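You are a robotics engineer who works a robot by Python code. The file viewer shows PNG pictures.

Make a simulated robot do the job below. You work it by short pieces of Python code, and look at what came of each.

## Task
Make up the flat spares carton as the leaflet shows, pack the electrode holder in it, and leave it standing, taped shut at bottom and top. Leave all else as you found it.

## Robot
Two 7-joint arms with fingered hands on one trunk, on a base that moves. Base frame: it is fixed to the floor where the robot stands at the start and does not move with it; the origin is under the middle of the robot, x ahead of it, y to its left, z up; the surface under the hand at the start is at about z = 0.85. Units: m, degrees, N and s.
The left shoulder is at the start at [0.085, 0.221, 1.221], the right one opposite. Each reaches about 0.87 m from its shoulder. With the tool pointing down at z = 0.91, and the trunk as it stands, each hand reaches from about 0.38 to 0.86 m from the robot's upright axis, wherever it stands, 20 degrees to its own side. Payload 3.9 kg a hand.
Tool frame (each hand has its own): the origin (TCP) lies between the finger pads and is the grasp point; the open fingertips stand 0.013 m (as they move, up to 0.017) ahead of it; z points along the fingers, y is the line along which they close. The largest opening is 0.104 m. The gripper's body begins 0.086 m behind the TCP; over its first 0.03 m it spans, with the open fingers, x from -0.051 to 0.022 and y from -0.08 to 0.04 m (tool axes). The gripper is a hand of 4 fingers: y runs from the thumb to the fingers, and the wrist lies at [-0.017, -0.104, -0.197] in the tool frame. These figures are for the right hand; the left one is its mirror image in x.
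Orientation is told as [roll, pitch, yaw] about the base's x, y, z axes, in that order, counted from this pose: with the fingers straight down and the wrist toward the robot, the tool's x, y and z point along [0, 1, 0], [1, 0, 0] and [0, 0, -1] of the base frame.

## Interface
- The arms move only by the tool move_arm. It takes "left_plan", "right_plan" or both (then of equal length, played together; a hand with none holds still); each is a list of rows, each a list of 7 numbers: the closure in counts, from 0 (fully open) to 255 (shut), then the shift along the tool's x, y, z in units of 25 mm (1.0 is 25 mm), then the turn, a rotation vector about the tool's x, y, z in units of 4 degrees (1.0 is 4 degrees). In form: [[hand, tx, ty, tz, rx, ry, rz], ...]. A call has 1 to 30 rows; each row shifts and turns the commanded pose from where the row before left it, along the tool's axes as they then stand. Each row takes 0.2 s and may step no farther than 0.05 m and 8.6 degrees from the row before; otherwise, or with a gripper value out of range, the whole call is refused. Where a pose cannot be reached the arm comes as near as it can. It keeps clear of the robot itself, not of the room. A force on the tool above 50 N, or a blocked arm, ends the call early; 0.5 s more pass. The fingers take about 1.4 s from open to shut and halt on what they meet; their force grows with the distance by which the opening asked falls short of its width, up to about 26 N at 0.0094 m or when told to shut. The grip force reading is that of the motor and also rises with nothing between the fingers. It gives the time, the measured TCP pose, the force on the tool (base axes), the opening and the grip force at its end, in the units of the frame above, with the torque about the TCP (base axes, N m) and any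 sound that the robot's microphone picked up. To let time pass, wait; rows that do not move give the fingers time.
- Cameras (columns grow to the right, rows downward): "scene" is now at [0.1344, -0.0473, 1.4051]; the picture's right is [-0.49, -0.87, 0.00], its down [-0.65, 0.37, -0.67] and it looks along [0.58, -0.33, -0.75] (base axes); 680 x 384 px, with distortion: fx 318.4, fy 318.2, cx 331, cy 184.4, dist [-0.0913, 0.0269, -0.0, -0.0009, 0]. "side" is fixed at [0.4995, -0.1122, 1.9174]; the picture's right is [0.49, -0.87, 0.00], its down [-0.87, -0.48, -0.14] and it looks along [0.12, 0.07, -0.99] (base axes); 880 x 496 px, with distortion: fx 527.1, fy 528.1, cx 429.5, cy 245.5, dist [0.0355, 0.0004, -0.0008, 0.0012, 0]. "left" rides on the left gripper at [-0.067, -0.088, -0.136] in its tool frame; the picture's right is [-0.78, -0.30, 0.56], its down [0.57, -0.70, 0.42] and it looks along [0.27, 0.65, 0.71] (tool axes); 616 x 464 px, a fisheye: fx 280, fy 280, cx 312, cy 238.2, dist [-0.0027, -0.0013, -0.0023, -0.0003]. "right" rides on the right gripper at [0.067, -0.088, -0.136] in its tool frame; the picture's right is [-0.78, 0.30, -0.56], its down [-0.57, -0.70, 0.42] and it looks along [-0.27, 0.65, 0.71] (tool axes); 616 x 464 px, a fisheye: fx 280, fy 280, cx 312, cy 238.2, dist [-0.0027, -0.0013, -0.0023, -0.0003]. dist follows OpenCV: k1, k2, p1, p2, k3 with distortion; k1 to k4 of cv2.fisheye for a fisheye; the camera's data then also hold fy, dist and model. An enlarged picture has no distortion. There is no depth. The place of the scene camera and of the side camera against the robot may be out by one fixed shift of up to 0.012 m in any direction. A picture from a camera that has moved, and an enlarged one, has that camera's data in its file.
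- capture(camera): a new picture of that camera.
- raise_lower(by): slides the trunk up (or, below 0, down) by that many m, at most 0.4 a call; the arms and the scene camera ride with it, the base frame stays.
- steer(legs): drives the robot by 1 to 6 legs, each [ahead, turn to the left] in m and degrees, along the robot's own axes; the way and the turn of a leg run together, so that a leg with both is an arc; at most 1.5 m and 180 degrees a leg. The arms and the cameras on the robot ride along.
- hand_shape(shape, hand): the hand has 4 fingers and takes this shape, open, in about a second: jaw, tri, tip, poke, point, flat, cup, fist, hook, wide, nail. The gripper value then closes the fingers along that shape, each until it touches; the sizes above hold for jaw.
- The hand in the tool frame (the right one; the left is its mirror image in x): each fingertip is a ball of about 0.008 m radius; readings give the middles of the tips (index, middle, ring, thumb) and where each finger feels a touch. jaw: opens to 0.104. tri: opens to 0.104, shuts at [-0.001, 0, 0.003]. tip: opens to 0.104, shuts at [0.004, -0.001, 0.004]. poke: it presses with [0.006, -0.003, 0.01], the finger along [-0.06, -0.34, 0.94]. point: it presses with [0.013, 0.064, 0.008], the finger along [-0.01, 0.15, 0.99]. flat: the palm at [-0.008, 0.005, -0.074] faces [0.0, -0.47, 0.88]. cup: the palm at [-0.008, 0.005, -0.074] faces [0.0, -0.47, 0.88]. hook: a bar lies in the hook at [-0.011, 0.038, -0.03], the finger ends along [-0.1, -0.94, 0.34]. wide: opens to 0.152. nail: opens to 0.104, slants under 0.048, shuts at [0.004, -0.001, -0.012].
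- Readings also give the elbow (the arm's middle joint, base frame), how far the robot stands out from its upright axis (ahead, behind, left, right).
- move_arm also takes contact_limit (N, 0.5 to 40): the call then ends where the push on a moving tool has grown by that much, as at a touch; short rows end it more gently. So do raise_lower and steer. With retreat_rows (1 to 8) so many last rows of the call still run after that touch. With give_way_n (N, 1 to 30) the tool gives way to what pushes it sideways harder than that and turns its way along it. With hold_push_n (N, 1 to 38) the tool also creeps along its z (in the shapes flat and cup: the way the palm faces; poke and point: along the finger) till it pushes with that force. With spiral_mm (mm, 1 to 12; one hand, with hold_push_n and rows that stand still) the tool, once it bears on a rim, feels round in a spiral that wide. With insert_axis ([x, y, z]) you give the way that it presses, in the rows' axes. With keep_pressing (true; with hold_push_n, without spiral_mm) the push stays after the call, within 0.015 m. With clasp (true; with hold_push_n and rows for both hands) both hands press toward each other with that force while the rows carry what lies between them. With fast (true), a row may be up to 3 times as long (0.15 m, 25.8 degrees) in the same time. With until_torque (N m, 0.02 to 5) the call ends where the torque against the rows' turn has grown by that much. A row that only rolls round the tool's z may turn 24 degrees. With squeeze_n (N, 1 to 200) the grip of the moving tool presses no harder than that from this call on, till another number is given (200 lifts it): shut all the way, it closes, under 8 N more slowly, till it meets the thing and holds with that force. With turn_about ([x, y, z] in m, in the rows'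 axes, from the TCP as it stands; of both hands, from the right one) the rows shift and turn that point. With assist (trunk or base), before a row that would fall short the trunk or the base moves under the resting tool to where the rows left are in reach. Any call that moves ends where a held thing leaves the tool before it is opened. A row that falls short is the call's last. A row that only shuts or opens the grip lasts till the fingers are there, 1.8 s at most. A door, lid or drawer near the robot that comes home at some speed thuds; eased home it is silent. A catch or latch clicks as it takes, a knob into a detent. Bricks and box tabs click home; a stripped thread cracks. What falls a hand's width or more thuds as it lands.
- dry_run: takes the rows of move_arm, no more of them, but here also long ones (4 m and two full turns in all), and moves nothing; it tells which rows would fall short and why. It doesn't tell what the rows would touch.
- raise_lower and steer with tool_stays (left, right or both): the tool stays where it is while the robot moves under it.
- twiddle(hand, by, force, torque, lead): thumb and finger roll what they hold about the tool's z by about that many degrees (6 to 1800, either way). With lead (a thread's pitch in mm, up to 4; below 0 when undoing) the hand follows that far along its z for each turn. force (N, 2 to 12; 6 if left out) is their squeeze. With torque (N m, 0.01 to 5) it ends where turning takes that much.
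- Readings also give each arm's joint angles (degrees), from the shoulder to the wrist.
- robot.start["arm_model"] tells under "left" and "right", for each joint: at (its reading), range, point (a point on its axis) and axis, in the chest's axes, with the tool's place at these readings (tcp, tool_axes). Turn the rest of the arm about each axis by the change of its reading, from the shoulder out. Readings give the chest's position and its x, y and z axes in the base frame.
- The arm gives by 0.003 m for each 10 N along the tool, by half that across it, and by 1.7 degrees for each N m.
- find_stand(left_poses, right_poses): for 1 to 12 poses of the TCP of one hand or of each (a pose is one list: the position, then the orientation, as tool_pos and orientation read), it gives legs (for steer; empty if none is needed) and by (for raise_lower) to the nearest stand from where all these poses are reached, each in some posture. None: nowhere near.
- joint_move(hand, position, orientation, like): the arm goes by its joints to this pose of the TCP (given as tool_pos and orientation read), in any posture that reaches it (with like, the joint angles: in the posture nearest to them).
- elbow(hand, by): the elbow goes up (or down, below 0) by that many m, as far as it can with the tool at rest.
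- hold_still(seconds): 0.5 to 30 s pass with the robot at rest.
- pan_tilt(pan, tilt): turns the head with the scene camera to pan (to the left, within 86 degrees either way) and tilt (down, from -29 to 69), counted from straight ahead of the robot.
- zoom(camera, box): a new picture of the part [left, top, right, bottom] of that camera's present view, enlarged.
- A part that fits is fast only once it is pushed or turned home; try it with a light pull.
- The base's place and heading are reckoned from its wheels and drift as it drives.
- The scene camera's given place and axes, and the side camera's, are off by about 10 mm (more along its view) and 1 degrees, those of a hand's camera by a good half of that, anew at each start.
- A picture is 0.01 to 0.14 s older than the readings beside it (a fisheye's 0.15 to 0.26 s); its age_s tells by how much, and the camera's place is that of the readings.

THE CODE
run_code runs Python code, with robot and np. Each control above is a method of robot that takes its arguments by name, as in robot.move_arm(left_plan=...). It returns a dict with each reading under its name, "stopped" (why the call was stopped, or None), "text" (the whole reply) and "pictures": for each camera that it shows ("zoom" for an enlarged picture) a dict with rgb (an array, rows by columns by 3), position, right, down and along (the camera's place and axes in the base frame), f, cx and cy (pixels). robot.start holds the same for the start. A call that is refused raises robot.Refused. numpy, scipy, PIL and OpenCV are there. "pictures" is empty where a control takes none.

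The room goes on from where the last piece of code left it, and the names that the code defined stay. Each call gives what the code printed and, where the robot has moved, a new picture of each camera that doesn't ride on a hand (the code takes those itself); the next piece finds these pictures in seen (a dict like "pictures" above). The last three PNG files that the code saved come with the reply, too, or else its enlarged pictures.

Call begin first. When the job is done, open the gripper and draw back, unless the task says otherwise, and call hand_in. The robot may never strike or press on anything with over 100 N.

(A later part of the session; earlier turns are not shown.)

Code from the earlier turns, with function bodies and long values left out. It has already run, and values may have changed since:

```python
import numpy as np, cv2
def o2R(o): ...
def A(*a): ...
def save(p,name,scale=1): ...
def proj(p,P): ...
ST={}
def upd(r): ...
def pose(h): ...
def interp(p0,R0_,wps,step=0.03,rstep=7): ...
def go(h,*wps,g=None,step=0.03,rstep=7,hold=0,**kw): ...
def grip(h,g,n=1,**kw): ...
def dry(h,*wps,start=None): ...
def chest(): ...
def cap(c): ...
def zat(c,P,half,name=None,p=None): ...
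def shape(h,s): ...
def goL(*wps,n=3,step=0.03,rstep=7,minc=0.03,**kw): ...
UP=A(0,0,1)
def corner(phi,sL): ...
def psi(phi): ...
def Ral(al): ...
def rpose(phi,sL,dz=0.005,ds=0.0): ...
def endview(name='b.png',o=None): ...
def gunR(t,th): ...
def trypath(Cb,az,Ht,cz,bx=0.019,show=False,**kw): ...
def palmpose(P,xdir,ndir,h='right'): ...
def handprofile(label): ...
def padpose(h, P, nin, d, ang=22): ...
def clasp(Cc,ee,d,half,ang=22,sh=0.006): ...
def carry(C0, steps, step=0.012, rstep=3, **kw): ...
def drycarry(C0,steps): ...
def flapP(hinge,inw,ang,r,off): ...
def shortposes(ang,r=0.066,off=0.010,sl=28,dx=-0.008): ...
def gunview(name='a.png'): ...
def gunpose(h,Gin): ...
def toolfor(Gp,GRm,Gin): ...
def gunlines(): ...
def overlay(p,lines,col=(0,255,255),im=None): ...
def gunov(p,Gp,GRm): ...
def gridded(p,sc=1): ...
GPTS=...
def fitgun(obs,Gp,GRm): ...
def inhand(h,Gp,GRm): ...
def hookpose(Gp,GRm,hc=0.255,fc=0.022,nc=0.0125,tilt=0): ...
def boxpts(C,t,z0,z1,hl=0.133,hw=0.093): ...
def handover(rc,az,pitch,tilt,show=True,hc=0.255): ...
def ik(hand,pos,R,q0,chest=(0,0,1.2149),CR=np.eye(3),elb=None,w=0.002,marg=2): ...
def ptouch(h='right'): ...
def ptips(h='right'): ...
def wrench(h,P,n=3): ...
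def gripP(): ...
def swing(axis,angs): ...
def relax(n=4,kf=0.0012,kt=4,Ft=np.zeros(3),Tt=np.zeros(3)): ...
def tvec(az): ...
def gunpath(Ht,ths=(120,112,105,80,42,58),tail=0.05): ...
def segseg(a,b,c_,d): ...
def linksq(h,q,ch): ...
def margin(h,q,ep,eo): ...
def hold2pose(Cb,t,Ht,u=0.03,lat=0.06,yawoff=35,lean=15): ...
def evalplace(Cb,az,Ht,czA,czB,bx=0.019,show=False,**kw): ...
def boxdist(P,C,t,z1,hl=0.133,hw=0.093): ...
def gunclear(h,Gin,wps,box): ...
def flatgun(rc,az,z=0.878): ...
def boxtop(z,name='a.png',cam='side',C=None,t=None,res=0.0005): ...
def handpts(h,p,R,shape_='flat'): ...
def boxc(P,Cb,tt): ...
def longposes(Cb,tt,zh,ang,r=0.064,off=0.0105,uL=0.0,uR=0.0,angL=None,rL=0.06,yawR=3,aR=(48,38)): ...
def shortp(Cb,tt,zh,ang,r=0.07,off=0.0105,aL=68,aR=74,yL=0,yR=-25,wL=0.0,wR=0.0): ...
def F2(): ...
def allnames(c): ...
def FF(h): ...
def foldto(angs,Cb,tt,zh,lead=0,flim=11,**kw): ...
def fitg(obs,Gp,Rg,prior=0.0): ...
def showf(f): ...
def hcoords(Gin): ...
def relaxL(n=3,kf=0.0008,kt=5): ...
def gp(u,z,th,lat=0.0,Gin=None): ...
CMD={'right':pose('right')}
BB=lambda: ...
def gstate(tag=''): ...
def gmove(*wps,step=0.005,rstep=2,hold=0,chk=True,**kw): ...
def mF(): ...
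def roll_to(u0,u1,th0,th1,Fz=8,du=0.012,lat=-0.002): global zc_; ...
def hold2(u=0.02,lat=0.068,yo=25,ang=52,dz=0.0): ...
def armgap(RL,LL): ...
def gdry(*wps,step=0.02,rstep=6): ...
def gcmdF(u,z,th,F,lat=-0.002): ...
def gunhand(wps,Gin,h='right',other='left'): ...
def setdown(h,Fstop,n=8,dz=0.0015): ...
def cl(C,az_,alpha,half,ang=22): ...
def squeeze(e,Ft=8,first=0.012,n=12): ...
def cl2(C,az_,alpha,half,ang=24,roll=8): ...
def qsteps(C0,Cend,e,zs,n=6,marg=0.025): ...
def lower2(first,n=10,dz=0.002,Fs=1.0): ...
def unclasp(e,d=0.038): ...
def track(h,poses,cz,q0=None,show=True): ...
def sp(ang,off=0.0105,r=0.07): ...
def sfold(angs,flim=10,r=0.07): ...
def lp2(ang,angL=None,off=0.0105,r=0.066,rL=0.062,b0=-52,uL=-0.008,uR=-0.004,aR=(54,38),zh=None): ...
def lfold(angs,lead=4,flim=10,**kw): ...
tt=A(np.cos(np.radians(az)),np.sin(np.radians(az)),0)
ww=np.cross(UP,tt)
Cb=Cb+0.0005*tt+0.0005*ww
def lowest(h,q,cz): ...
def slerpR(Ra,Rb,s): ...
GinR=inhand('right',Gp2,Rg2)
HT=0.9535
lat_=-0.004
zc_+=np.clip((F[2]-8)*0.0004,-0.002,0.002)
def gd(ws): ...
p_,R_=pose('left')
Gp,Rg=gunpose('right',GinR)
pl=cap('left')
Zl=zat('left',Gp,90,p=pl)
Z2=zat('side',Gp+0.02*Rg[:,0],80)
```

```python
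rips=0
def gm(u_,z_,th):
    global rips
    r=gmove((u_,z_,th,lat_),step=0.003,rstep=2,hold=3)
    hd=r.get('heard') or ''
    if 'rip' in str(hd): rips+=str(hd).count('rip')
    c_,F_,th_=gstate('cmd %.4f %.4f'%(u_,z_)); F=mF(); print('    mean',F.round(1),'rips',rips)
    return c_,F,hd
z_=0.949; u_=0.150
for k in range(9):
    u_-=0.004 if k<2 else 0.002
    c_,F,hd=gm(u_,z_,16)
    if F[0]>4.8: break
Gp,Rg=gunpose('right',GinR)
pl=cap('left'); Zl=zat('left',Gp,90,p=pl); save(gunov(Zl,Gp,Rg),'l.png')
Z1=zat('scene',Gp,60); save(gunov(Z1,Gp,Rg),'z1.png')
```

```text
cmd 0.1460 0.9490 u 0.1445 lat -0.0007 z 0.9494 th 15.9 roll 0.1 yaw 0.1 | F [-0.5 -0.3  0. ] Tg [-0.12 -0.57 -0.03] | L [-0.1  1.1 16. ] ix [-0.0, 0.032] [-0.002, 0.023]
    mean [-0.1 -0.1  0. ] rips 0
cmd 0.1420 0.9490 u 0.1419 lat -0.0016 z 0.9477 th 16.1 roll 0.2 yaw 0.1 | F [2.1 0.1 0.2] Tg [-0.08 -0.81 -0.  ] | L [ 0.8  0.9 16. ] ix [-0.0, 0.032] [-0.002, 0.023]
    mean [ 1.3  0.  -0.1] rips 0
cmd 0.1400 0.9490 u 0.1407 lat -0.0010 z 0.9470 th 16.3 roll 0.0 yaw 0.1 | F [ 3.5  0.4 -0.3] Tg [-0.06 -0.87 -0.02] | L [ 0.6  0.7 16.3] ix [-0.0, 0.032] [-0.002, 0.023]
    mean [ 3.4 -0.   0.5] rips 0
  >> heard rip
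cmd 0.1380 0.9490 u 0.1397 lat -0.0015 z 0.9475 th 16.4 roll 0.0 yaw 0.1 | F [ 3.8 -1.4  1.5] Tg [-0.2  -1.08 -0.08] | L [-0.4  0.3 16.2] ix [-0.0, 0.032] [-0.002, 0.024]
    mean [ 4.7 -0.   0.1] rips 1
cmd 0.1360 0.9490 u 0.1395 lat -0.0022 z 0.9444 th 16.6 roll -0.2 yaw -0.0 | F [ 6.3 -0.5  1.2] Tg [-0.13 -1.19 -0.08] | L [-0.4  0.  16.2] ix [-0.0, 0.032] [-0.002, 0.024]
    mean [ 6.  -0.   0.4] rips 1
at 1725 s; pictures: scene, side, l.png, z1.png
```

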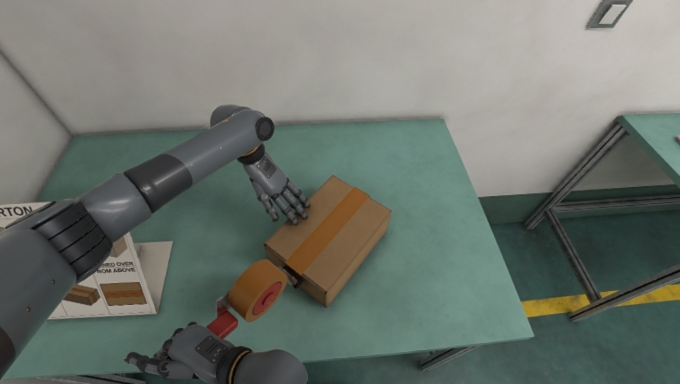

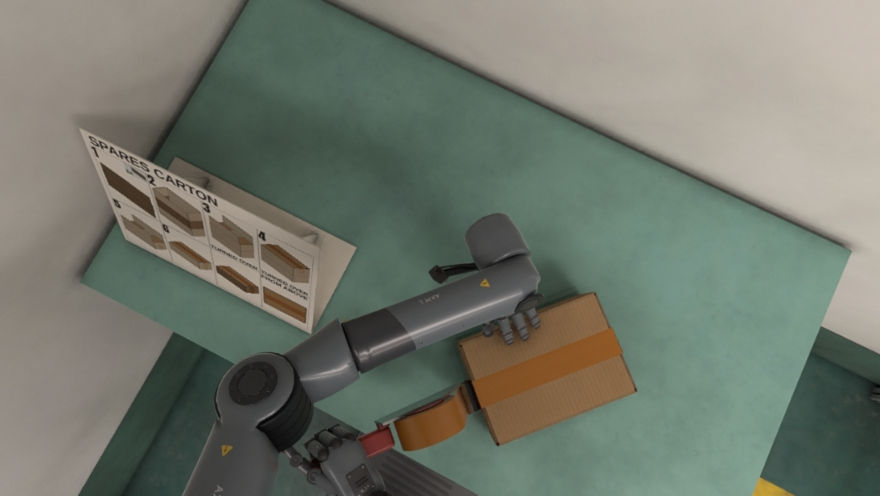

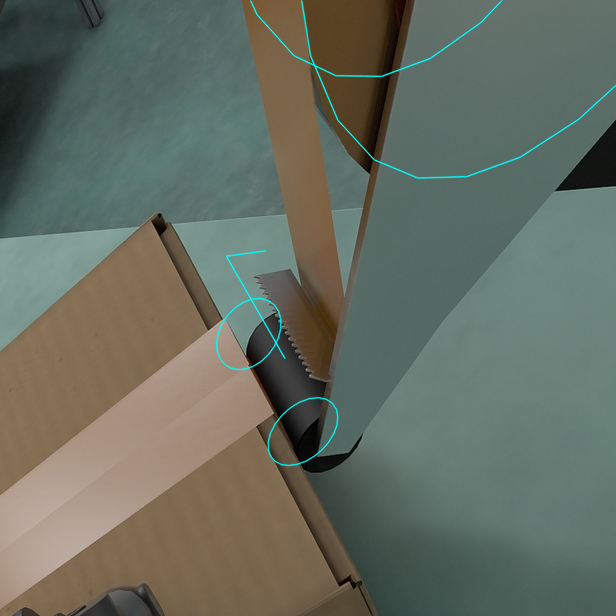

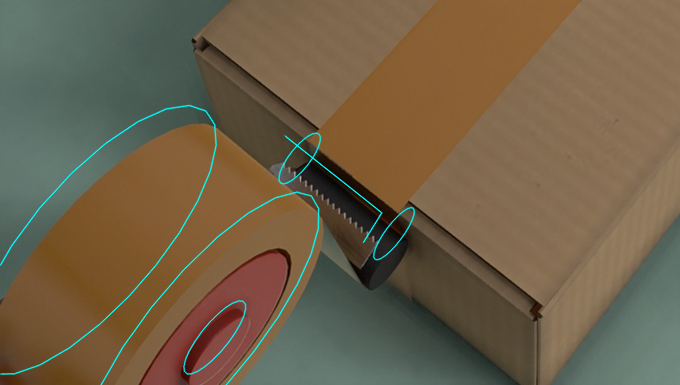

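```python
u_=0.1372
c_,F,hd=gm(u_,z_,16)
Gp,Rg=gunpose('right',GinR)
pl=cap('left'); Zl=zat('left',Gp,90,p=pl); save(Zl['rgb'],'l.png')
Z1=zat('scene',Gp+0.05*Rg[:,0]+0.02*Rg[:,1],70); save(Z1['rgb'],'z1.png')
Z2=zat('side',Gp+0.06*Rg[:,0],80); save(Z2['rgb'],'z2.png')
for k in GPTS:
    P_=Gp+Rg@np.array(GPTS[k]); print(k,proj(Z1,P_).round(0),proj(Z2,P_).round(0),proj(Zl,P_).round(0))
```

```text
cmd 0.1372 0.9490 u 0.1384 lat -0.0021 z 0.9461 th 16.6 roll -0.2 yaw -0.0 | F [5.  0.7 0.1] Tg [-0.09 -1.14 -0.02] | L [-0.3 -0.5 16.1] ix [-0.0, 0.032] [-0.002, 0.024]
    mean [4.7 0.3 0.2] rips 1
rt [460. 181.] [638. 258.] [248. 335.]
rb [380. 117.] [581. 107.] [302. 432.]
he [-168.  694.] [-256.  646.] [ 3323. -3825.]
hf [162. 391.] [176. 449.] [ 844. -547.]
pc [ 52. 292.] [106. 344.] [ 1321. -1346.]
bt [449. 164.] [635. 276.] [225. 255.]
bb [367.  98.] [576. 121.] [283. 357.]
hub [308. 269.] [400. 424.] [ 443. -303.]
hb [-224.  626.] [-291.  540.] [ 4539. -4793.]
at 1726 s; pictures: scene, side, l.png, z1.png, z2.png
```

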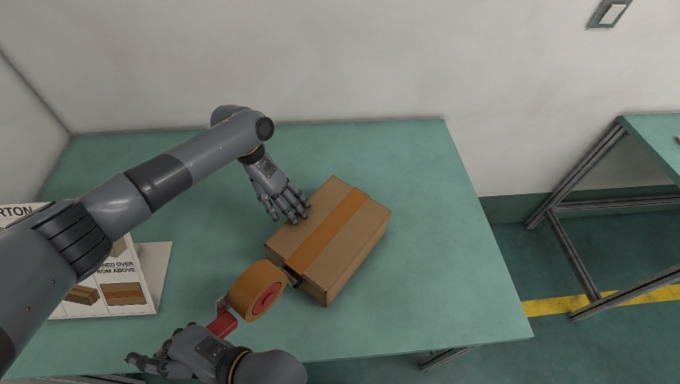

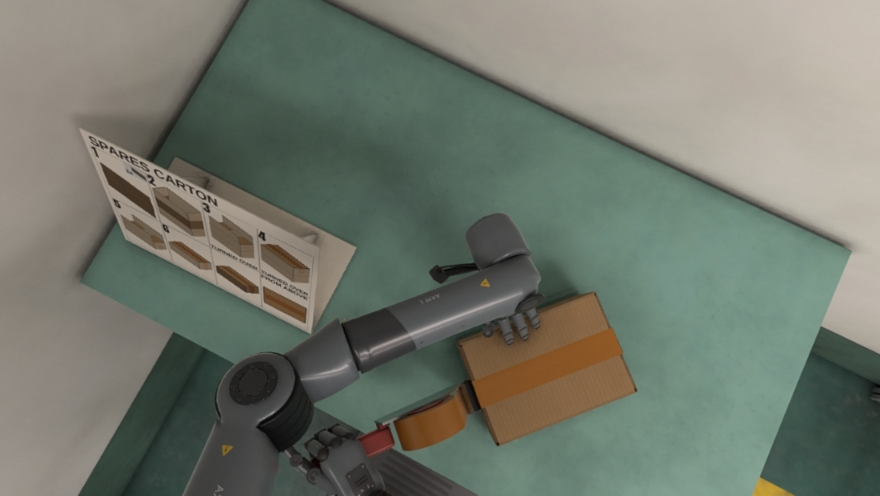

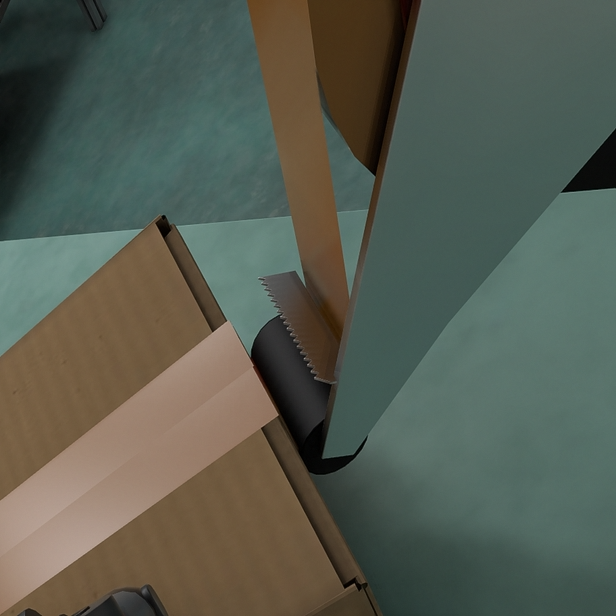

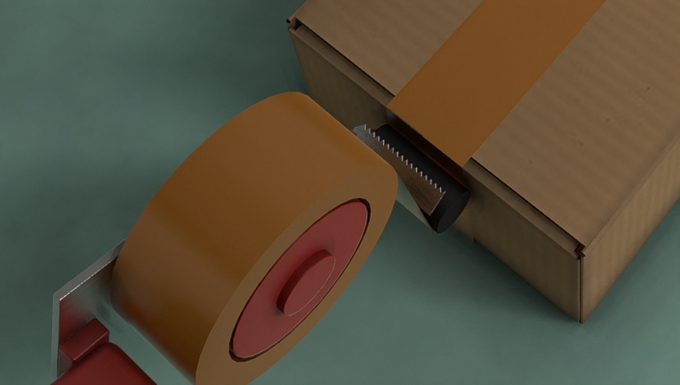

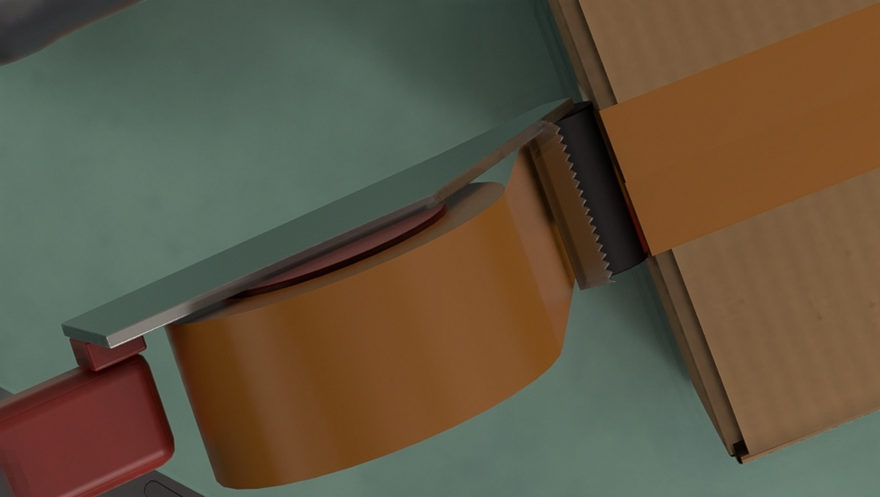

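```python
obs=[(Z1,'rt',(452,211)),(Z1,'hub',(311,285)),(Z1,'pc',(58,301)),(Z1,'bt',(441,196)),
     (Z2,'pc',(110,345)),(Z2,'bt',(610,281)),(Z2,'bb',(556,123)),
     (Zl,'rb',(335,438)),(Zl,'bt',(259,278)),(Zl,'bb',(315,376))]
Gp2,Rg2=fitg(obs,Gp,Rg)
print(boxc(Gp,Cb,tt),boxc(Gp2,Cb,tt), np.degrees(np.arctan2(Rg2[2,0],Rg2[:,0]@tt)))
GinR_sag=inhand('right',Gp2,Rg2)
save(gunov(Z1,Gp2,Rg2),'z1.png'); save(gunov(Zl,Gp2,Rg2),'l.png')
```

```text
res mm [[-0.4, -0.0], [-0.8, 0.8], [0.1, -0.9], [1.5, -2.2], [-0.2, 0.5], [0.3, 0.3], [-0.1, 2.0], [0.6, 1.9], [0.7, -0.4], [0.5, -0.3]] d [ -7.8   4.6 -14.9] rot [ 3.3  2.5 -0.7]
[[ 0.1384 -0.0021  0.9461]] [[ 0.1473 -0.0007  0.9312]] 20.56852778908545
at 1726 s; pictures: z1.png, l.png
```

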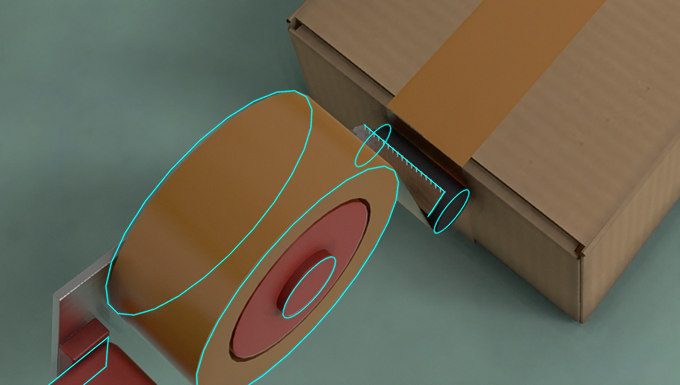

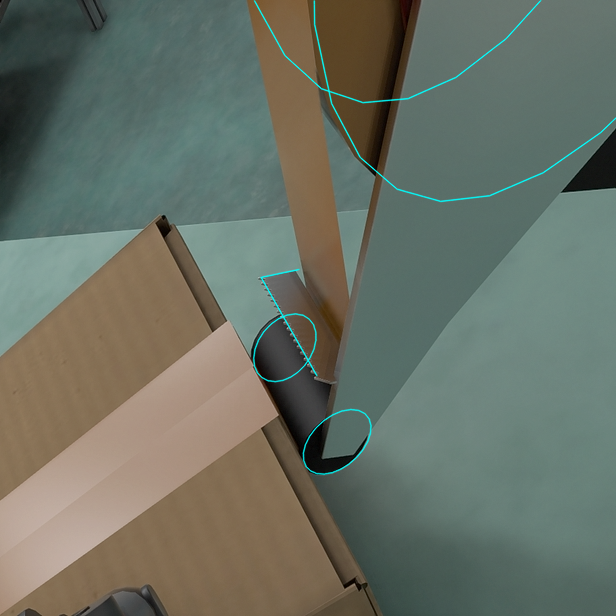

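```python
for z_ in (0.9535,0.958,0.961):
    c_,F,hd=gm(u_,z_,16)
    u_+=np.clip((F[0]-4.9)*0.0012,-0.001,0.001)
Gp,Rg=gunpose('right',GinR_sag); print(boxc(Gp,Cb,tt))
Z1=zat('scene',Gp,50); save(gunov(Z1,Gp,Rg),'z1.png')
```

```text
cmd 0.1372 0.9535 u 0.1392 lat -0.0016 z 0.9498 th 16.7 roll 0.1 yaw -0.1 | F [ 4.2 -0.2 -0.5] Tg [-0.13 -1.18 -0.06] | L [ 0.7  0.9 16.6] ix [-0.0, 0.032] [-0.002, 0.024]
    mean [ 4.7 -0.1 -0.6] rips 1
cmd 0.1370 0.9580 u 0.1380 lat -0.0022 z 0.9536 th 16.6 roll 0.1 yaw 0.0 | F [ 3.2  0.5 -0.9] Tg [-0.06 -1.09 -0.03] | L [ 0.4  0.1 15.8] ix [-0.0, 0.032] [-0.002, 0.024]
    mean [ 3.6 -0.2 -0.6] rips 1
  >> heard rip
cmd 0.1360 0.9610 u 0.1379 lat 0.0003 z 0.9574 th 16.6 roll 0.1 yaw 0.0 | F [ 4.2  0.2 -0.4] Tg [-0.1  -1.16  0.02] | L [-0.1  1.1 16.4] ix [-0.0, 0.032] [-0.002, 0.024]
    mean [ 4.1  0.2 -0.2] rips 2
[[0.1469 0.0017 0.9425]]
at 1730 s; pictures: scene, side, z1.png
```

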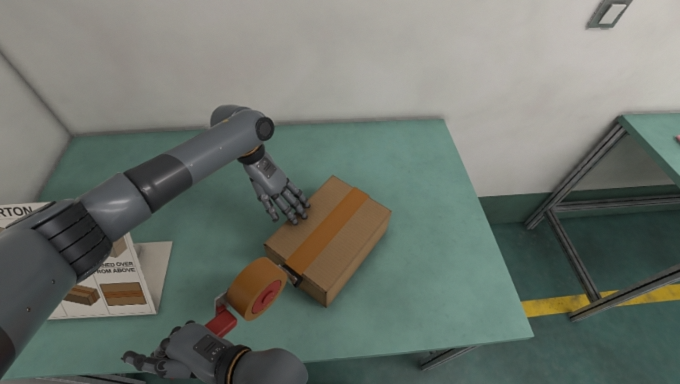

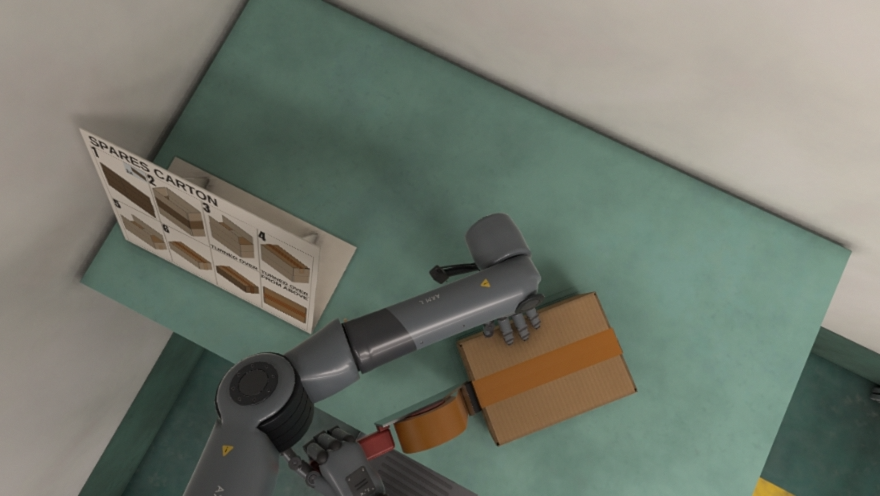

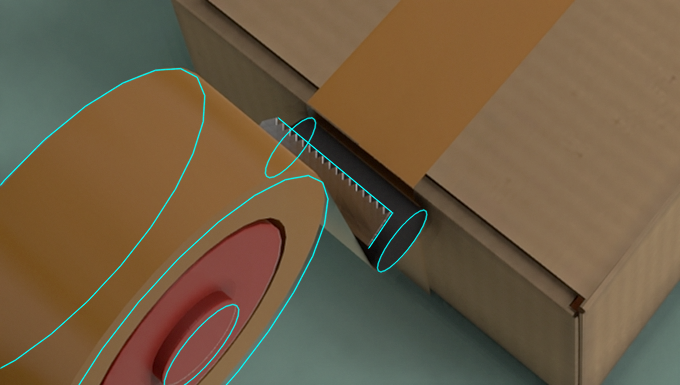

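```python
u_=0.1357
for z_ in (0.955,0.949,0.943,0.938,0.934,0.931,0.928):
    c_,F,hd=gm(u_,z_,16)
    zt=boxc(gunpose('right',GinR_sag)[0],Cb,tt)[0,2]; print('      true z %.4f'%zt)
    u_+=np.clip((F[0]-4.8)*0.0012,-0.001,0.001)
    if zt<0.9135 and rips>=3: break
    if zt<0.909: break
Gp,Rg=gunpose('right',GinR_sag); print(boxc(Gp,Cb,tt))
Z1=zat('scene',Gp,50); save(gunov(Z1,Gp,Rg),'z1.png')
```

```text
>> heard rip
cmd 0.1357 0.9550 u 0.1391 lat -0.0014 z 0.9518 th 16.6 roll 0.0 yaw -0.0 | F [4.8 0.  0.5] Tg [-0.09 -1.13 -0.05] | L [-0.3 -0.8 16.1] ix [-0.0, 0.032] [-0.002, 0.024]
    mean [5.3 0.  0.5] rips 3
      true z 0.9368
cmd 0.1363 0.9490 u 0.1389 lat -0.0020 z 0.9464 th 16.5 roll 0.0 yaw 0.0 | F [6.2 0.6 0.5] Tg [-0.05 -1.13 -0.03] | L [ 0.2  2.4 14.9] ix [-0.0, 0.032] [-0.002, 0.024]
    mean [5.6 0.1 0.5] rips 3
      true z 0.9315
cmd 0.1373 0.9430 u 0.1391 lat -0.0002 z 0.9401 th 16.5 roll 0.1 yaw 0.0 | F [4.7 0.8 0.7] Tg [-0.05 -1.08 -0.01] | L [-0.4 -0.2 15.8] ix [-0.0, 0.032] [-0.002, 0.024]
    mean [ 4.5 -0.1  0.4] rips 3
      true z 0.9252
cmd 0.1369 0.9380 u 0.1396 lat -0.0007 z 0.9349 th 16.5 roll 0.0 yaw 0.0 | F [ 5.1 -0.1 -0.4] Tg [-0.09 -0.99 -0.03] | L [ 0.   0.9 15.2] ix [-0.0, 0.032] [-0.002, 0.024]
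    mean [ 4.4 -0.3  0.5] rips 3
      true z 0.9200
  >> heard rip
cmd 0.1365 0.9340 u 0.1391 lat 0.0002 z 0.9318 th 16.5 roll 0.0 yaw 0.0 | F [5.6 0.2 0.3] Tg [-0.1  -1.11 -0.04] | L [-0.   0.6 15.8] ix [-0.0, 0.032] [-0.002, 0.024]
    mean [ 4.9 -0.   0.4] rips 4
      true z 0.9169
cmd 0.1366 0.9310 u 0.1390 lat -0.0024 z 0.9286 th 16.5 roll 0.1 yaw -0.1 | F [4.4 0.4 0.7] Tg [-0.07 -1.08 -0.06] | L [-0.8 -0.1 15.9] ix [-0.0, 0.032] [-0.002, 0.024]
    mean [5.2 0.3 0.3] rips 4
      true z 0.9137
cmd 0.1371 0.9280 u 0.1387 lat -0.0027 z 0.9259 th 16.4 roll 0.0 yaw -0.0 | F [4.6 0.6 0. ] Tg [-0.06 -1.03 -0.06] | L [-0.8 -0.3 15.4] ix [-0.0, 0.032] [-0.002, 0.024]
    mean [ 4.2 -0.2  0.4] rips 4
      true z 0.9110
[[ 0.1476 -0.0013  0.911 ]]
at 1742 s; pictures: scene, side, z1.png
```

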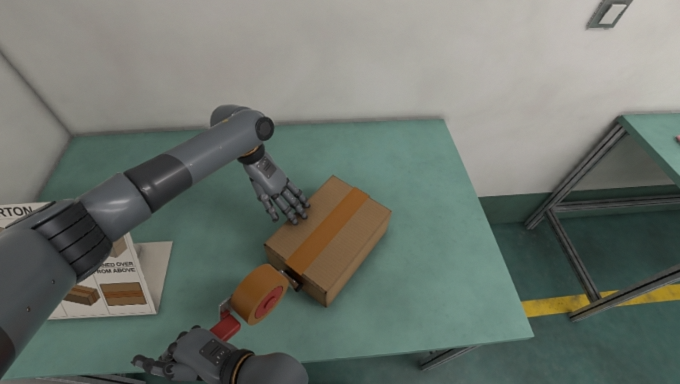

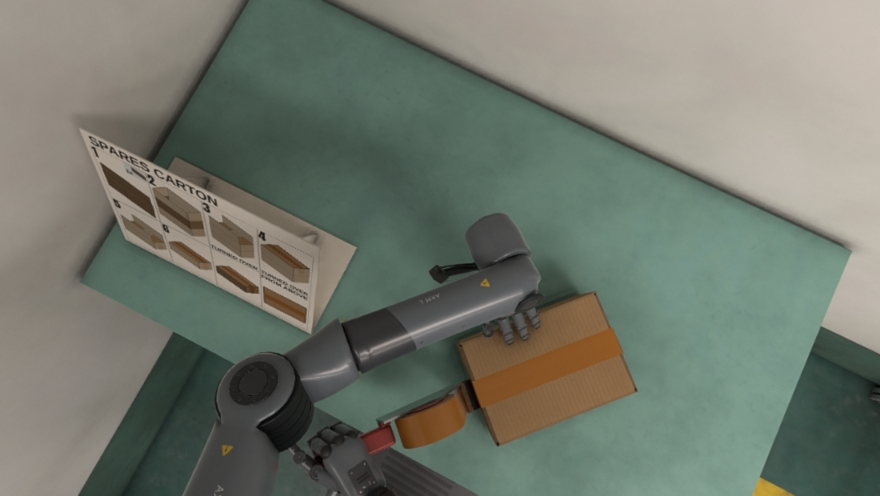

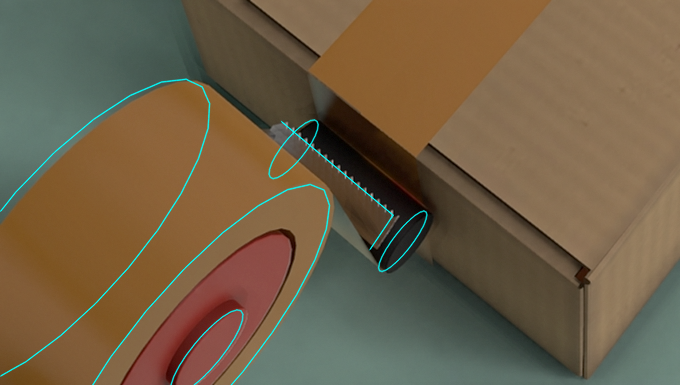

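```python
c_,F,hd=gm(0.1415,0.924,17)
for th in (25,33,39,42,44,46,48,50,52,54):
    c_,F,hd=gm(0.1410,0.921,th)
    if 'snap' in str(hd): print('CUT'); break
    if F[0]>5.5: print('force'); break
Gp,Rg=gunpose('right',GinR)
pl=cap('left'); Zl=zat('left',Gp+0.02*UP,90,p=pl); save(gunov(Zl,Gp,Rg),'l.png')
Z1=zat('scene',Gp+0.02*UP,60); save(Z1['rgb'],'z1.png')
```

```text
cmd 0.1415 0.9240 u 0.1399 lat -0.0008 z 0.9255 th 16.7 roll -0.2 yaw -0.1 | F [0.2 0.4 0.4] Tg [-0.07 -0.69  0.01] | L [ 0.2  0.3 15.6] ix [-0.0, 0.032] [-0.002, 0.024]
    mean [1.2 0.1 0.1] rips 4
cmd 0.1410 0.9210 u 0.1393 lat -0.0009 z 0.9207 th 24.7 roll -0.3 yaw -0.1 | F [-0.9 -0.9 -0.2] Tg [-0.06 -0.54 -0.04] | L [ 0.3  0.6 16.8] ix [-0.0, 0.032] [-0.003, 0.023]
    mean [ 0.3  0.1 -0.3] rips 4
cmd 0.1410 0.9210 u 0.1396 lat -0.0023 z 0.9218 th 32.9 roll -0.1 yaw 0.1 | F [ 0.3 -0.2  0.9] Tg [-0.11 -0.62  0.  ] | L [ 0.1 -0.2 16.9] ix [-0.001, 0.031] [-0.003, 0.023]
    mean [ 0.   0.3 -0.1] rips 4
cmd 0.1410 0.9210 u 0.1393 lat -0.0006 z 0.9202 th 38.9 roll -0.1 yaw -0.2 | F [-0.5  1.1 -0.4] Tg [-0.09 -0.5  -0.  ] | L [ 0.6  0.6 16.7] ix [-0.001, 0.031] [-0.003, 0.023]
    mean [-0.1 -0.2  0.2] rips 4
cmd 0.1410 0.9210 u 0.1396 lat 0.0007 z 0.9216 th 41.8 roll -0.3 yaw -0.1 | F [ 0.2  0.2 -0.5] Tg [-0.06 -0.48 -0.02] | L [ 0.4  0.  16.8] ix [-0.001, 0.031] [-0.003, 0.023]
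    mean [-0.4  0.1  0.2] rips 4
cmd 0.1410 0.9210 u 0.1406 lat -0.0010 z 0.9194 th 44.0 roll -0.0 yaw 0.0 | F [ 0.1 -0.6  1.4] Tg [-0.13 -0.52 -0.04] | L [ 0.8  0.6 15.6] ix [-0.001, 0.031] [-0.003, 0.023]
    mean [-0.2  0.1 -0.2] rips 4
cmd 0.1410 0.9210 u 0.1392 lat 0.0006 z 0.9193 th 46.0 roll -0.2 yaw -0.1 | F [-0.2  0.1  0.8] Tg [-0.09 -0.48  0.01] | L [ 0.7  0.2 16.2] ix [-0.001, 0.031] [-0.003, 0.023]
    mean [-0.1 -0.   0.3] rips 4
cmd 0.1410 0.9210 u 0.1401 lat -0.0005 z 0.9201 th 48.1 roll -0.3 yaw -0.1 | F [-0.2 -0.7 -0.2] Tg [-0.16 -0.47 -0.06] | L [ 0.2  0.1 16.6] ix [-0.001, 0.031] [-0.003, 0.023]
    mean [-0.1  0.3 -0.4] rips 4
cmd 0.1410 0.9210 u 0.1396 lat -0.0018 z 0.9201 th 49.9 roll -0.1 yaw 0.2 | F [-0.8  0.3 -0.6] Tg [-0.1  -0.44  0.02] | L [ 0.4 -0.  16. ] ix [-0.001, 0.031] [-0.003, 0.023]
    mean [ 0. -0.  0.] rips 4
cmd 0.1410 0.9210 u 0.1372 lat -0.0022 z 0.9212 th 51.9 roll -0.2 yaw 0.2 | F [ 0.7  0.1 -0.5] Tg [-0.08 -0.49 -0.  ] | L [ 0.8 -1.  16.2] ix [-0.001, 0.031] [-0.003, 0.023]
    mean [-0.  -0.1 -0.1] rips 4
cmd 0.1410 0.9210 u 0.1387 lat -0.0003 z 0.9194 th 54.0 roll -0.1 yaw 0.1 | F [0.4 1.  0.2] Tg [-0.11 -0.44  0.08] | L [ 0.4 -1.  15.6] ix [-0.001, 0.031] [-0.003, 0.023]
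    mean [-0.2 -0.1  0.1] rips 4
at 1768 s; pictures: scene, side, l.png, z1.png
```

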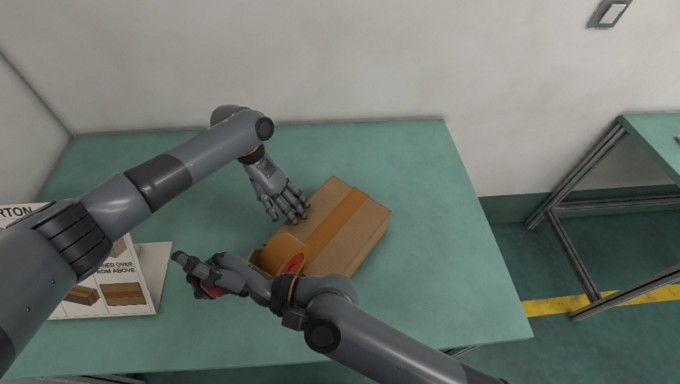

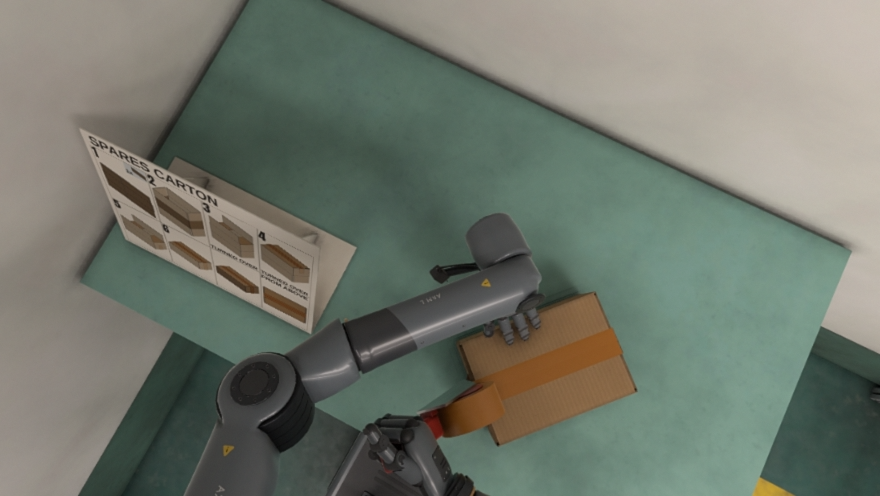

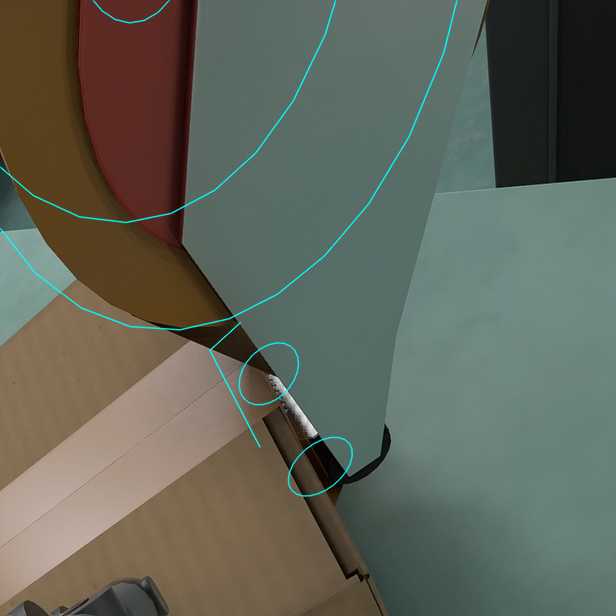

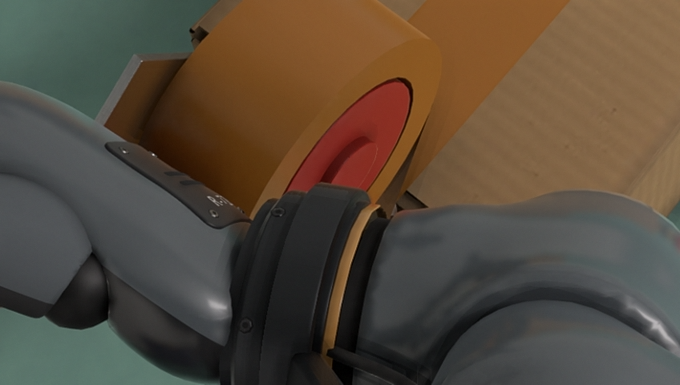

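```python
def true(): 
    Gp,Rg=gunpose('right',GinR_sag); return boxc(np.array([Gp,Gp+Rg@A(0.0117,0.0262,0)]),Cb,tt).round(4).tolist()
print(true())
Gp,Rg=gunpose('right',GinR_sag); save(gunov(Zl,Gp,Rg),'l0.png')
u_=0.141
for k in range(8):
    u_-=0.002
    c_,F,hd=gm(u_,0.921,53); print(true())
    if 'snap' in str(hd): print('CUT'); break
    if F[0]>3.3: print('force'); break
Gp,Rg=gunpose('right',GinR_sag)
pl=cap('left'); Zl=zat('left',Gp+0.02*UP,90,p=pl); save(gunov(Zl,Gp,Rg),'l.png')
```

```text
[[0.1549, 0.0011, 0.913], [0.1389, 0.0015, 0.9368]]
cmd 0.1390 0.9210 u 0.1386 lat 0.0014 z 0.9200 th 53.2 roll -0.4 yaw 0.1 | F [ 0.6 -0.8 -0.5] Tg [-0.12 -0.46 -0.04] | L [ 0.3  0.8 17.1] ix [-0.001, 0.031] [-0.003, 0.023]
    mean [ 0.6 -0.2 -0. ] rips 4
[[0.1547, 0.0029, 0.9133], [0.139, 0.0031, 0.9373]]
cmd 0.1370 0.9210 u 0.1376 lat 0.0009 z 0.9192 th 53.6 roll -0.3 yaw -0.0 | F [1.7 0.8 0. ] Tg [-0.07 -0.74  0.01] | L [ 0.3 -0.3 16.2] ix [-0.001, 0.031] [-0.003, 0.023]
    mean [ 1.5 -0.1  0.4] rips 4
[[0.1538, 0.0023, 0.9127], [0.1379, 0.0026, 0.9366]]
  >> heard snap
cmd 0.1350 0.9210 u 0.1365 lat -0.0003 z 0.9176 th 53.7 roll -0.4 yaw -0.0 | F [1.4 0.  1.6] Tg [-0.03 -0.83 -0.05] | L [-0.2  0.2 15.9] ix [-0.001, 0.031] [-0.003, 0.023]
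    mean [ 2.4 -0.2  0.5] rips 4
[[0.1526, 0.0011, 0.9111], [0.1368, 0.0014, 0.935]]
CUT
at 1773 s; pictures: scene, side, l0.png, l.png
```

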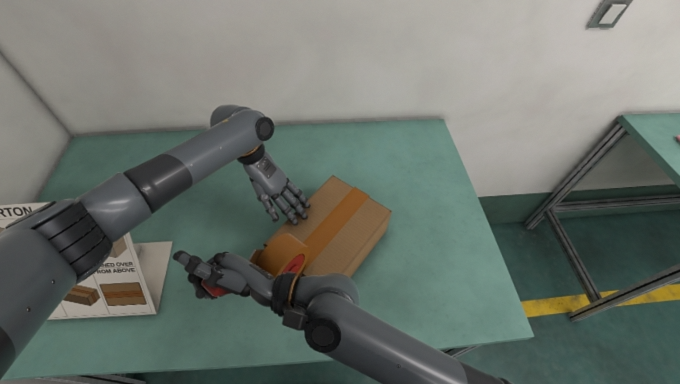

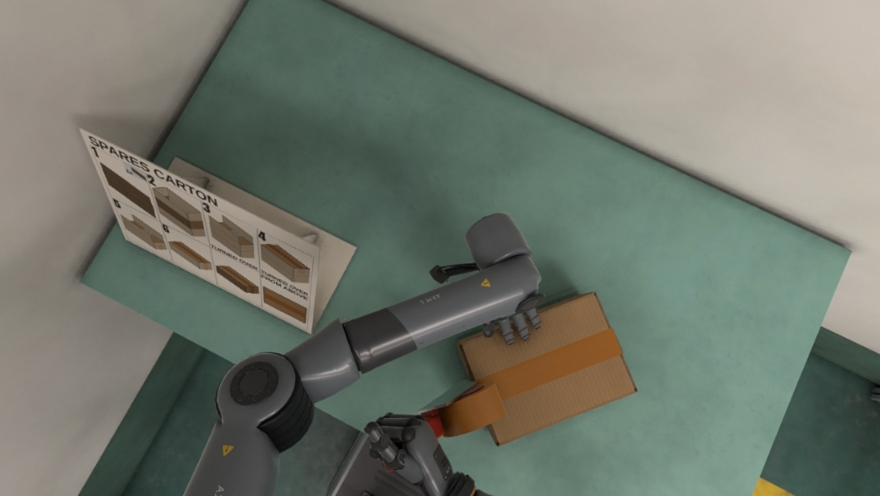

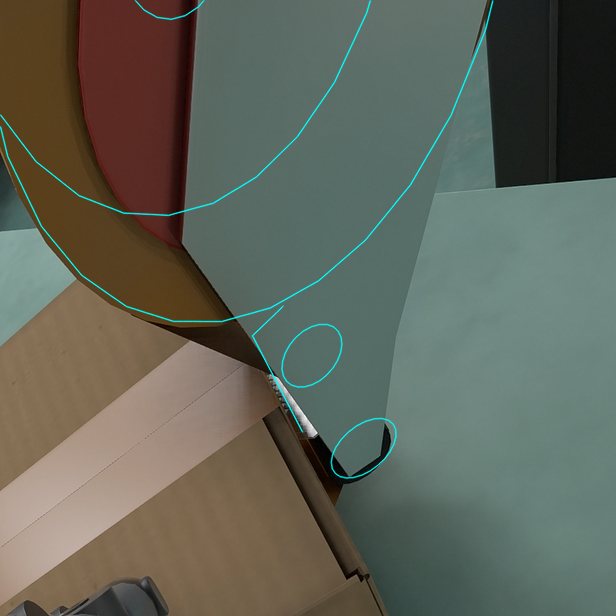

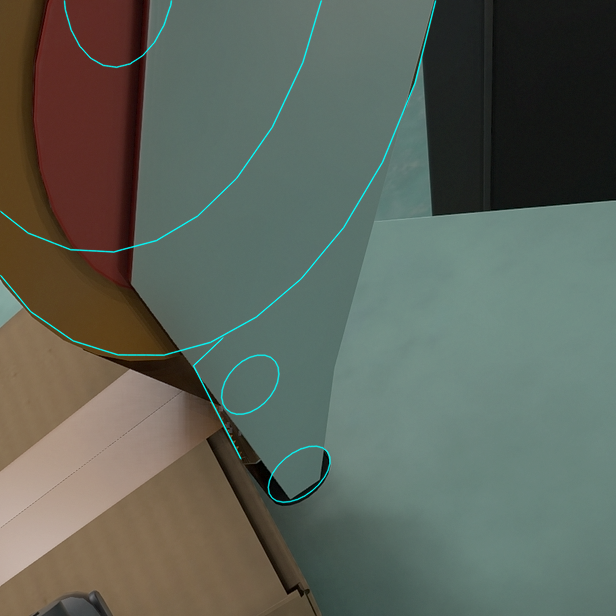

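```python
gm(0.150,0.924,53); gm(0.165,0.935,52)
gmove((0.165,1.02,60,0),step=0.01,rstep=2); gstate()
GinR=GinR_sag
p_,R_=pose('left'); goL((p_+0.08*UP-0.03*ww,R_),step=0.01,minc=0.05)
CMD['right']=pose('right')
wps=[gp(0.02,1.05,80,0.04),gp(-0.10,1.06,92,0.10)]
print(gunhand(wps,GinR).min()); gunclear('right',GinR,wps,(Cb,tt,HT)); dry('right',*wps)
go('right',*wps,step=0.02,rstep=4)
Z1=zat('scene',Cb*A(1,1,0)+0.11*tt+0.92*UP,70); save(Z1['rgb'],'z1.png')
boxtop(HT,'bt.png',C=Cb,t=tt)
```

```text
cmd 0.1500 0.9240 u 0.1470 lat 0.0014 z 0.9225 th 52.9 roll -0.3 yaw -0.1 | F [-0.9  0.4 -0.4] Tg [-0.12 -0.41  0.02] | L [ 0.7  0.3 16.8] ix [-0.001, 0.031] [-0.003, 0.023]
    mean [-0.1  0.2 -0. ] rips 4
cmd 0.1650 0.9350 u 0.1643 lat 0.0011 z 0.9348 th 52.3 roll -0.2 yaw -0.1 | F [-0.7 -0.1  0. ] Tg [-0.07 -0.41 -0.04] | L [ 1.  -1.1 17.3] ix [-0.001, 0.031] [-0.003, 0.023]
    mean [ 0.2  0.3 -0.1] rips 4
 u 0.1612 lat 0.0037 z 1.0196 th 59.9 roll -0.1 yaw 0.1 | F [ 0.7 -1.9 -0.3] Tg [-0.11 -0.32 -0.12] | L [-0.  -0.4 16.8] ix [-0.001, 0.031] [-0.003, 0.023]
t=1784.4 stopped=None
 left p=[0.6158, -0.1549, 1.0512] o=[0.4, 16.6, -119.2] F=[-0.1, 0.8, -0.1] T=[0.01, -0.01, 0.0] gap=0.0957 gf=0.1 q=[50.1, 34.5, -47.9, 73.4, 78.9, -86.4, -81.8] elb=[0.3297, 0.0217, 1.3071]
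  | right_touch: [[0.0073, -0.009, -0.0506], [-0.0104, -0.0075, -0.0551], [-0.0285, -0.006, -0.0586], [0.0269, -0.0048, -0.0687]]
clear [np.float64(0.194), np.float64(0.147), np.float64(0.211), np.float64(0.167)]
0.101
gun clearance: box 0.055 leaflet 0.289 lowest 1.003
9 rows: every row is in reach
right fingertips at the last pose, as now bent (base frame): [[0.559, -0.499, 1.335], [0.559, -0.497, 1.317], [0.561, -0.495, 1.297], [0.616, -0.481, 1.377]]
t=1790.1 stopped=None
 right p=[0.5487, -0.452, 1.3401] o=[106.2, -0.6, 24.8] F=[-0.4, -0.2, -3.5] T=[0.27, 0.19, 0.03] gap=0.0009 gf=26.2 q=[13.0, 28.2, 7.5, 100.9, 124.5, -70.1, 32.1] elb=[0.1879, -0.6738, 1.2002]
  | right_touch: [[0.0079, -0.0093, -0.0526], [-0.0101, -0.0079, -0.0558], [-0.0285, -0.006, -0.0602], [0.0251, -0.0077, -0.0709]]
at 1790 s; pictures: scene, side, z1.png, bt.png
```

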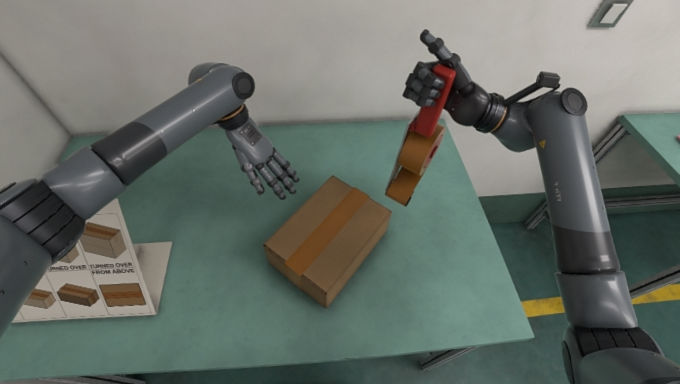

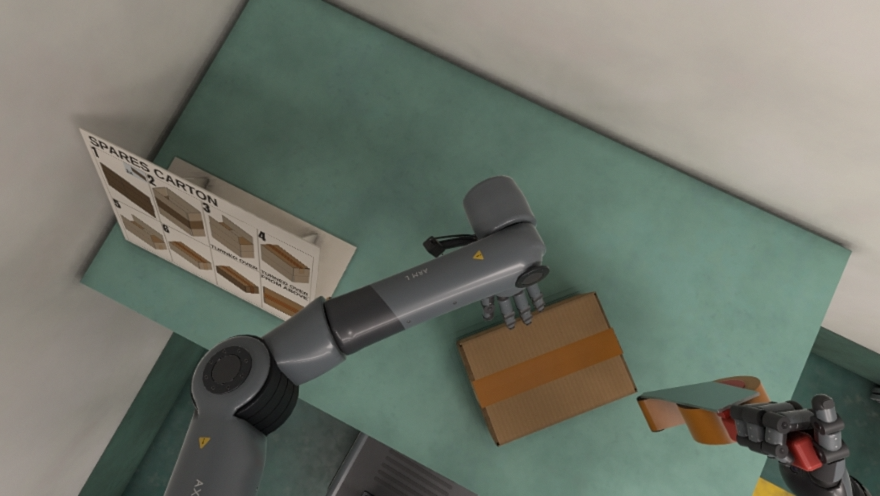

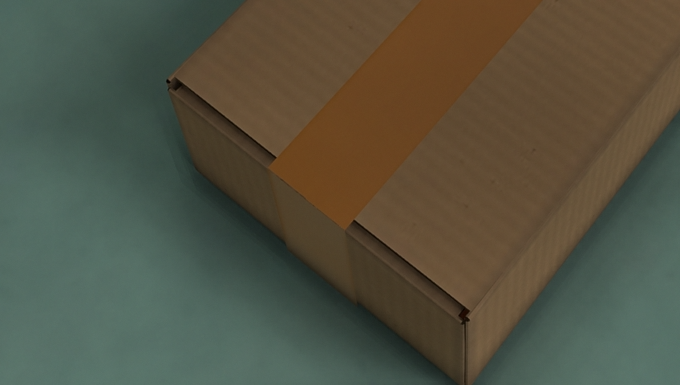

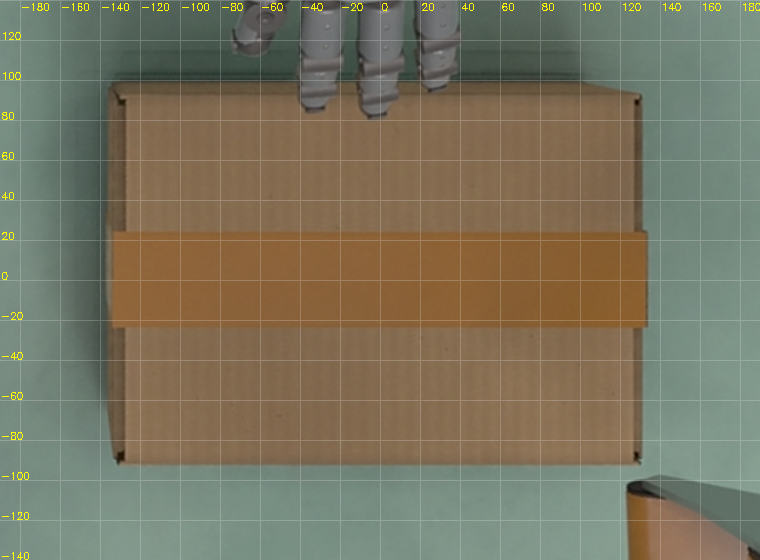

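```python
upd(robot.raise_lower(by=0.02,tool_stays='both'))
LHo=(A(0.500,-0.205,1.222),o2R([41,3,-60]))
wps=[(A(0.56,-0.16,1.16),slerpR(pose('left')[1],LHo[1],0.5)),LHo]
track('left',interp(*pose('left'),wps,0.04,10),chest()[0][2])
goL(wps[0],minc=0.05); shape('left','wide'); grip('left',20); goL(wps[1],minc=0.05)
CMD['right']=pose('right')
go('right',gp(-0.14,1.06,94,0.0),step=0.02,rstep=4)
Gp,Rg=gunpose('right',GinR)
Z1=zat('scene',Gp+0.13*Rg[:,0]+0.03*Rg[:,1],140); Z2=zat('side',Gp+0.1*Rg[:,0]+0.03*Rg[:,1],120)
pl=cap('left'); Zl=zat('left',Gp+0.14*Rg[:,0]+0.03*Rg[:,1],125,p=pl)
save(gunov(Z1,Gp,Rg),'z1.png'); save(gunov(Z2,Gp,Rg),'z2.png'); save(gunov(Zl,Gp,Rg),'l.png')
for k in GPTS:
    P_=Gp+Rg@np.array(GPTS[k]); print(k,proj(Z1,P_).round(0),proj(Z2,P_).round(0),proj(Zl,P_).round(0))
```

```text
left 1.4574 [(48, np.float64(0.18)), (43, np.float64(0.18)), (31, np.float64(0.18)), (22, np.float64(0.18)), (15, np.float64(0.19)), (10, np.float64(0.21)), (8, np.float64(0.22)), (6, np.float64(0.24))] [ 58.  49. -67.  88.  91. -67. -70.] [  1.  12. -34. 138.  -6. -83. -38.]
t=1792.9 stopped=None
 left p=[0.5595, -0.1626, 1.1621] o=[23.0, 15.0, -87.5] F=[0.2, -0.4, 0.2] T=[-0.03, -0.04, 0.01] gap=0.0957 gf=0.1 q=[29.5, 53.0, -37.6, 120.8, 57.6, -71.5, -41.2] elb=[0.2373, 0.1202, 1.3112]
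  | right_touch: [[0.0083, -0.0099, -0.0518], [-0.0101, -0.0078, -0.0566], [-0.0294, -0.0055, -0.0601], [0.0248, -0.007, -0.0712]]
clear [np.float64(0.261), np.float64(0.208), np.float64(0.23), np.float64(0.228)]
t=1795.1 stopped=None
 left p=[0.5596, -0.162, 1.1622] o=[22.8, 15.0, -87.7] F=[0.2, -0.3, -0.4] T=[0.02, 0.03, 0.01] gap=0.1407 gf=0.0 q=[29.6, 53.0, -37.7, 120.7, 57.8, -71.6, -41.4] elb=[0.2376, 0.1177, 1.3148]
  | left_mean force: [0.11, 0.04, 0.09]
  | right_mean force: [0.06, -0.05, -4.02]
  | right_touch: [[0.0085, -0.0096, -0.0521], [-0.0098, -0.0081, -0.055], [-0.0287, -0.0062, -0.0601], [0.0254, -0.0069, -0.0701]]
t=1797.7 stopped=None
 left p=[0.501, -0.2035, 1.2218] o=[40.8, 2.9, -59.8] F=[-0.3, -0.3, 0.1] T=[0.01, 0.0, 0.02] gap=0.1416 gf=0.0 q=[17.3, 46.7, -45.5, 140.9, 6.7, -77.0, -4.7] elb=[0.188, 0.1019, 1.2619]
  | right_touch: [[0.0082, -0.0097, -0.0519], [-0.0105, -0.0083, -0.0565], [-0.0289, -0.0057, -0.06], [0.0254, -0.0074, -0.0713]]
clear [np.float64(0.277), np.float64(0.265), np.float64(0.3), np.float64(0.339)]
t=1799.5 stopped=None
 right p=[0.6486, -0.4056, 1.3421] o=[107.4, 0.2, 25.2] F=[-0.3, -0.1, -4.3] T=[0.22, 0.14, 0.01] gap=0.0009 gf=26.2 q=[32.5, 21.8, 2.6, 74.3, 119.7, -72.0, 24.9] elb=[0.2786, -0.6215, 1.2525]
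  | right_touch: [[0.0082, -0.0102, -0.0517], [-0.0102, -0.0078, -0.0562], [-0.0292, -0.0061, -0.0611], [0.0255, -0.0077, -0.0709]]
rt [316. 331.] [279. 332.] [546. 370.]
rb [275. 308.] [230. 219.] [538. 431.]
he [392.  24.] [862. 303.] [150. 351.]
hf [355. 175.] [570. 290.] [344. 367.]
pc [341. 123.] [646. 134.] [324. 416.]
bt [332. 308.] [347. 309.] [520. 369.]
bb [290. 286.] [297. 197.] [515. 427.]
hub [371. 220.] [555. 295.] [409. 355.]
hb [355.  11.] [814. 201.] [158. 397.]
at 1800 s; pictures: scene, side, z1.png, z2.png, l.png
```

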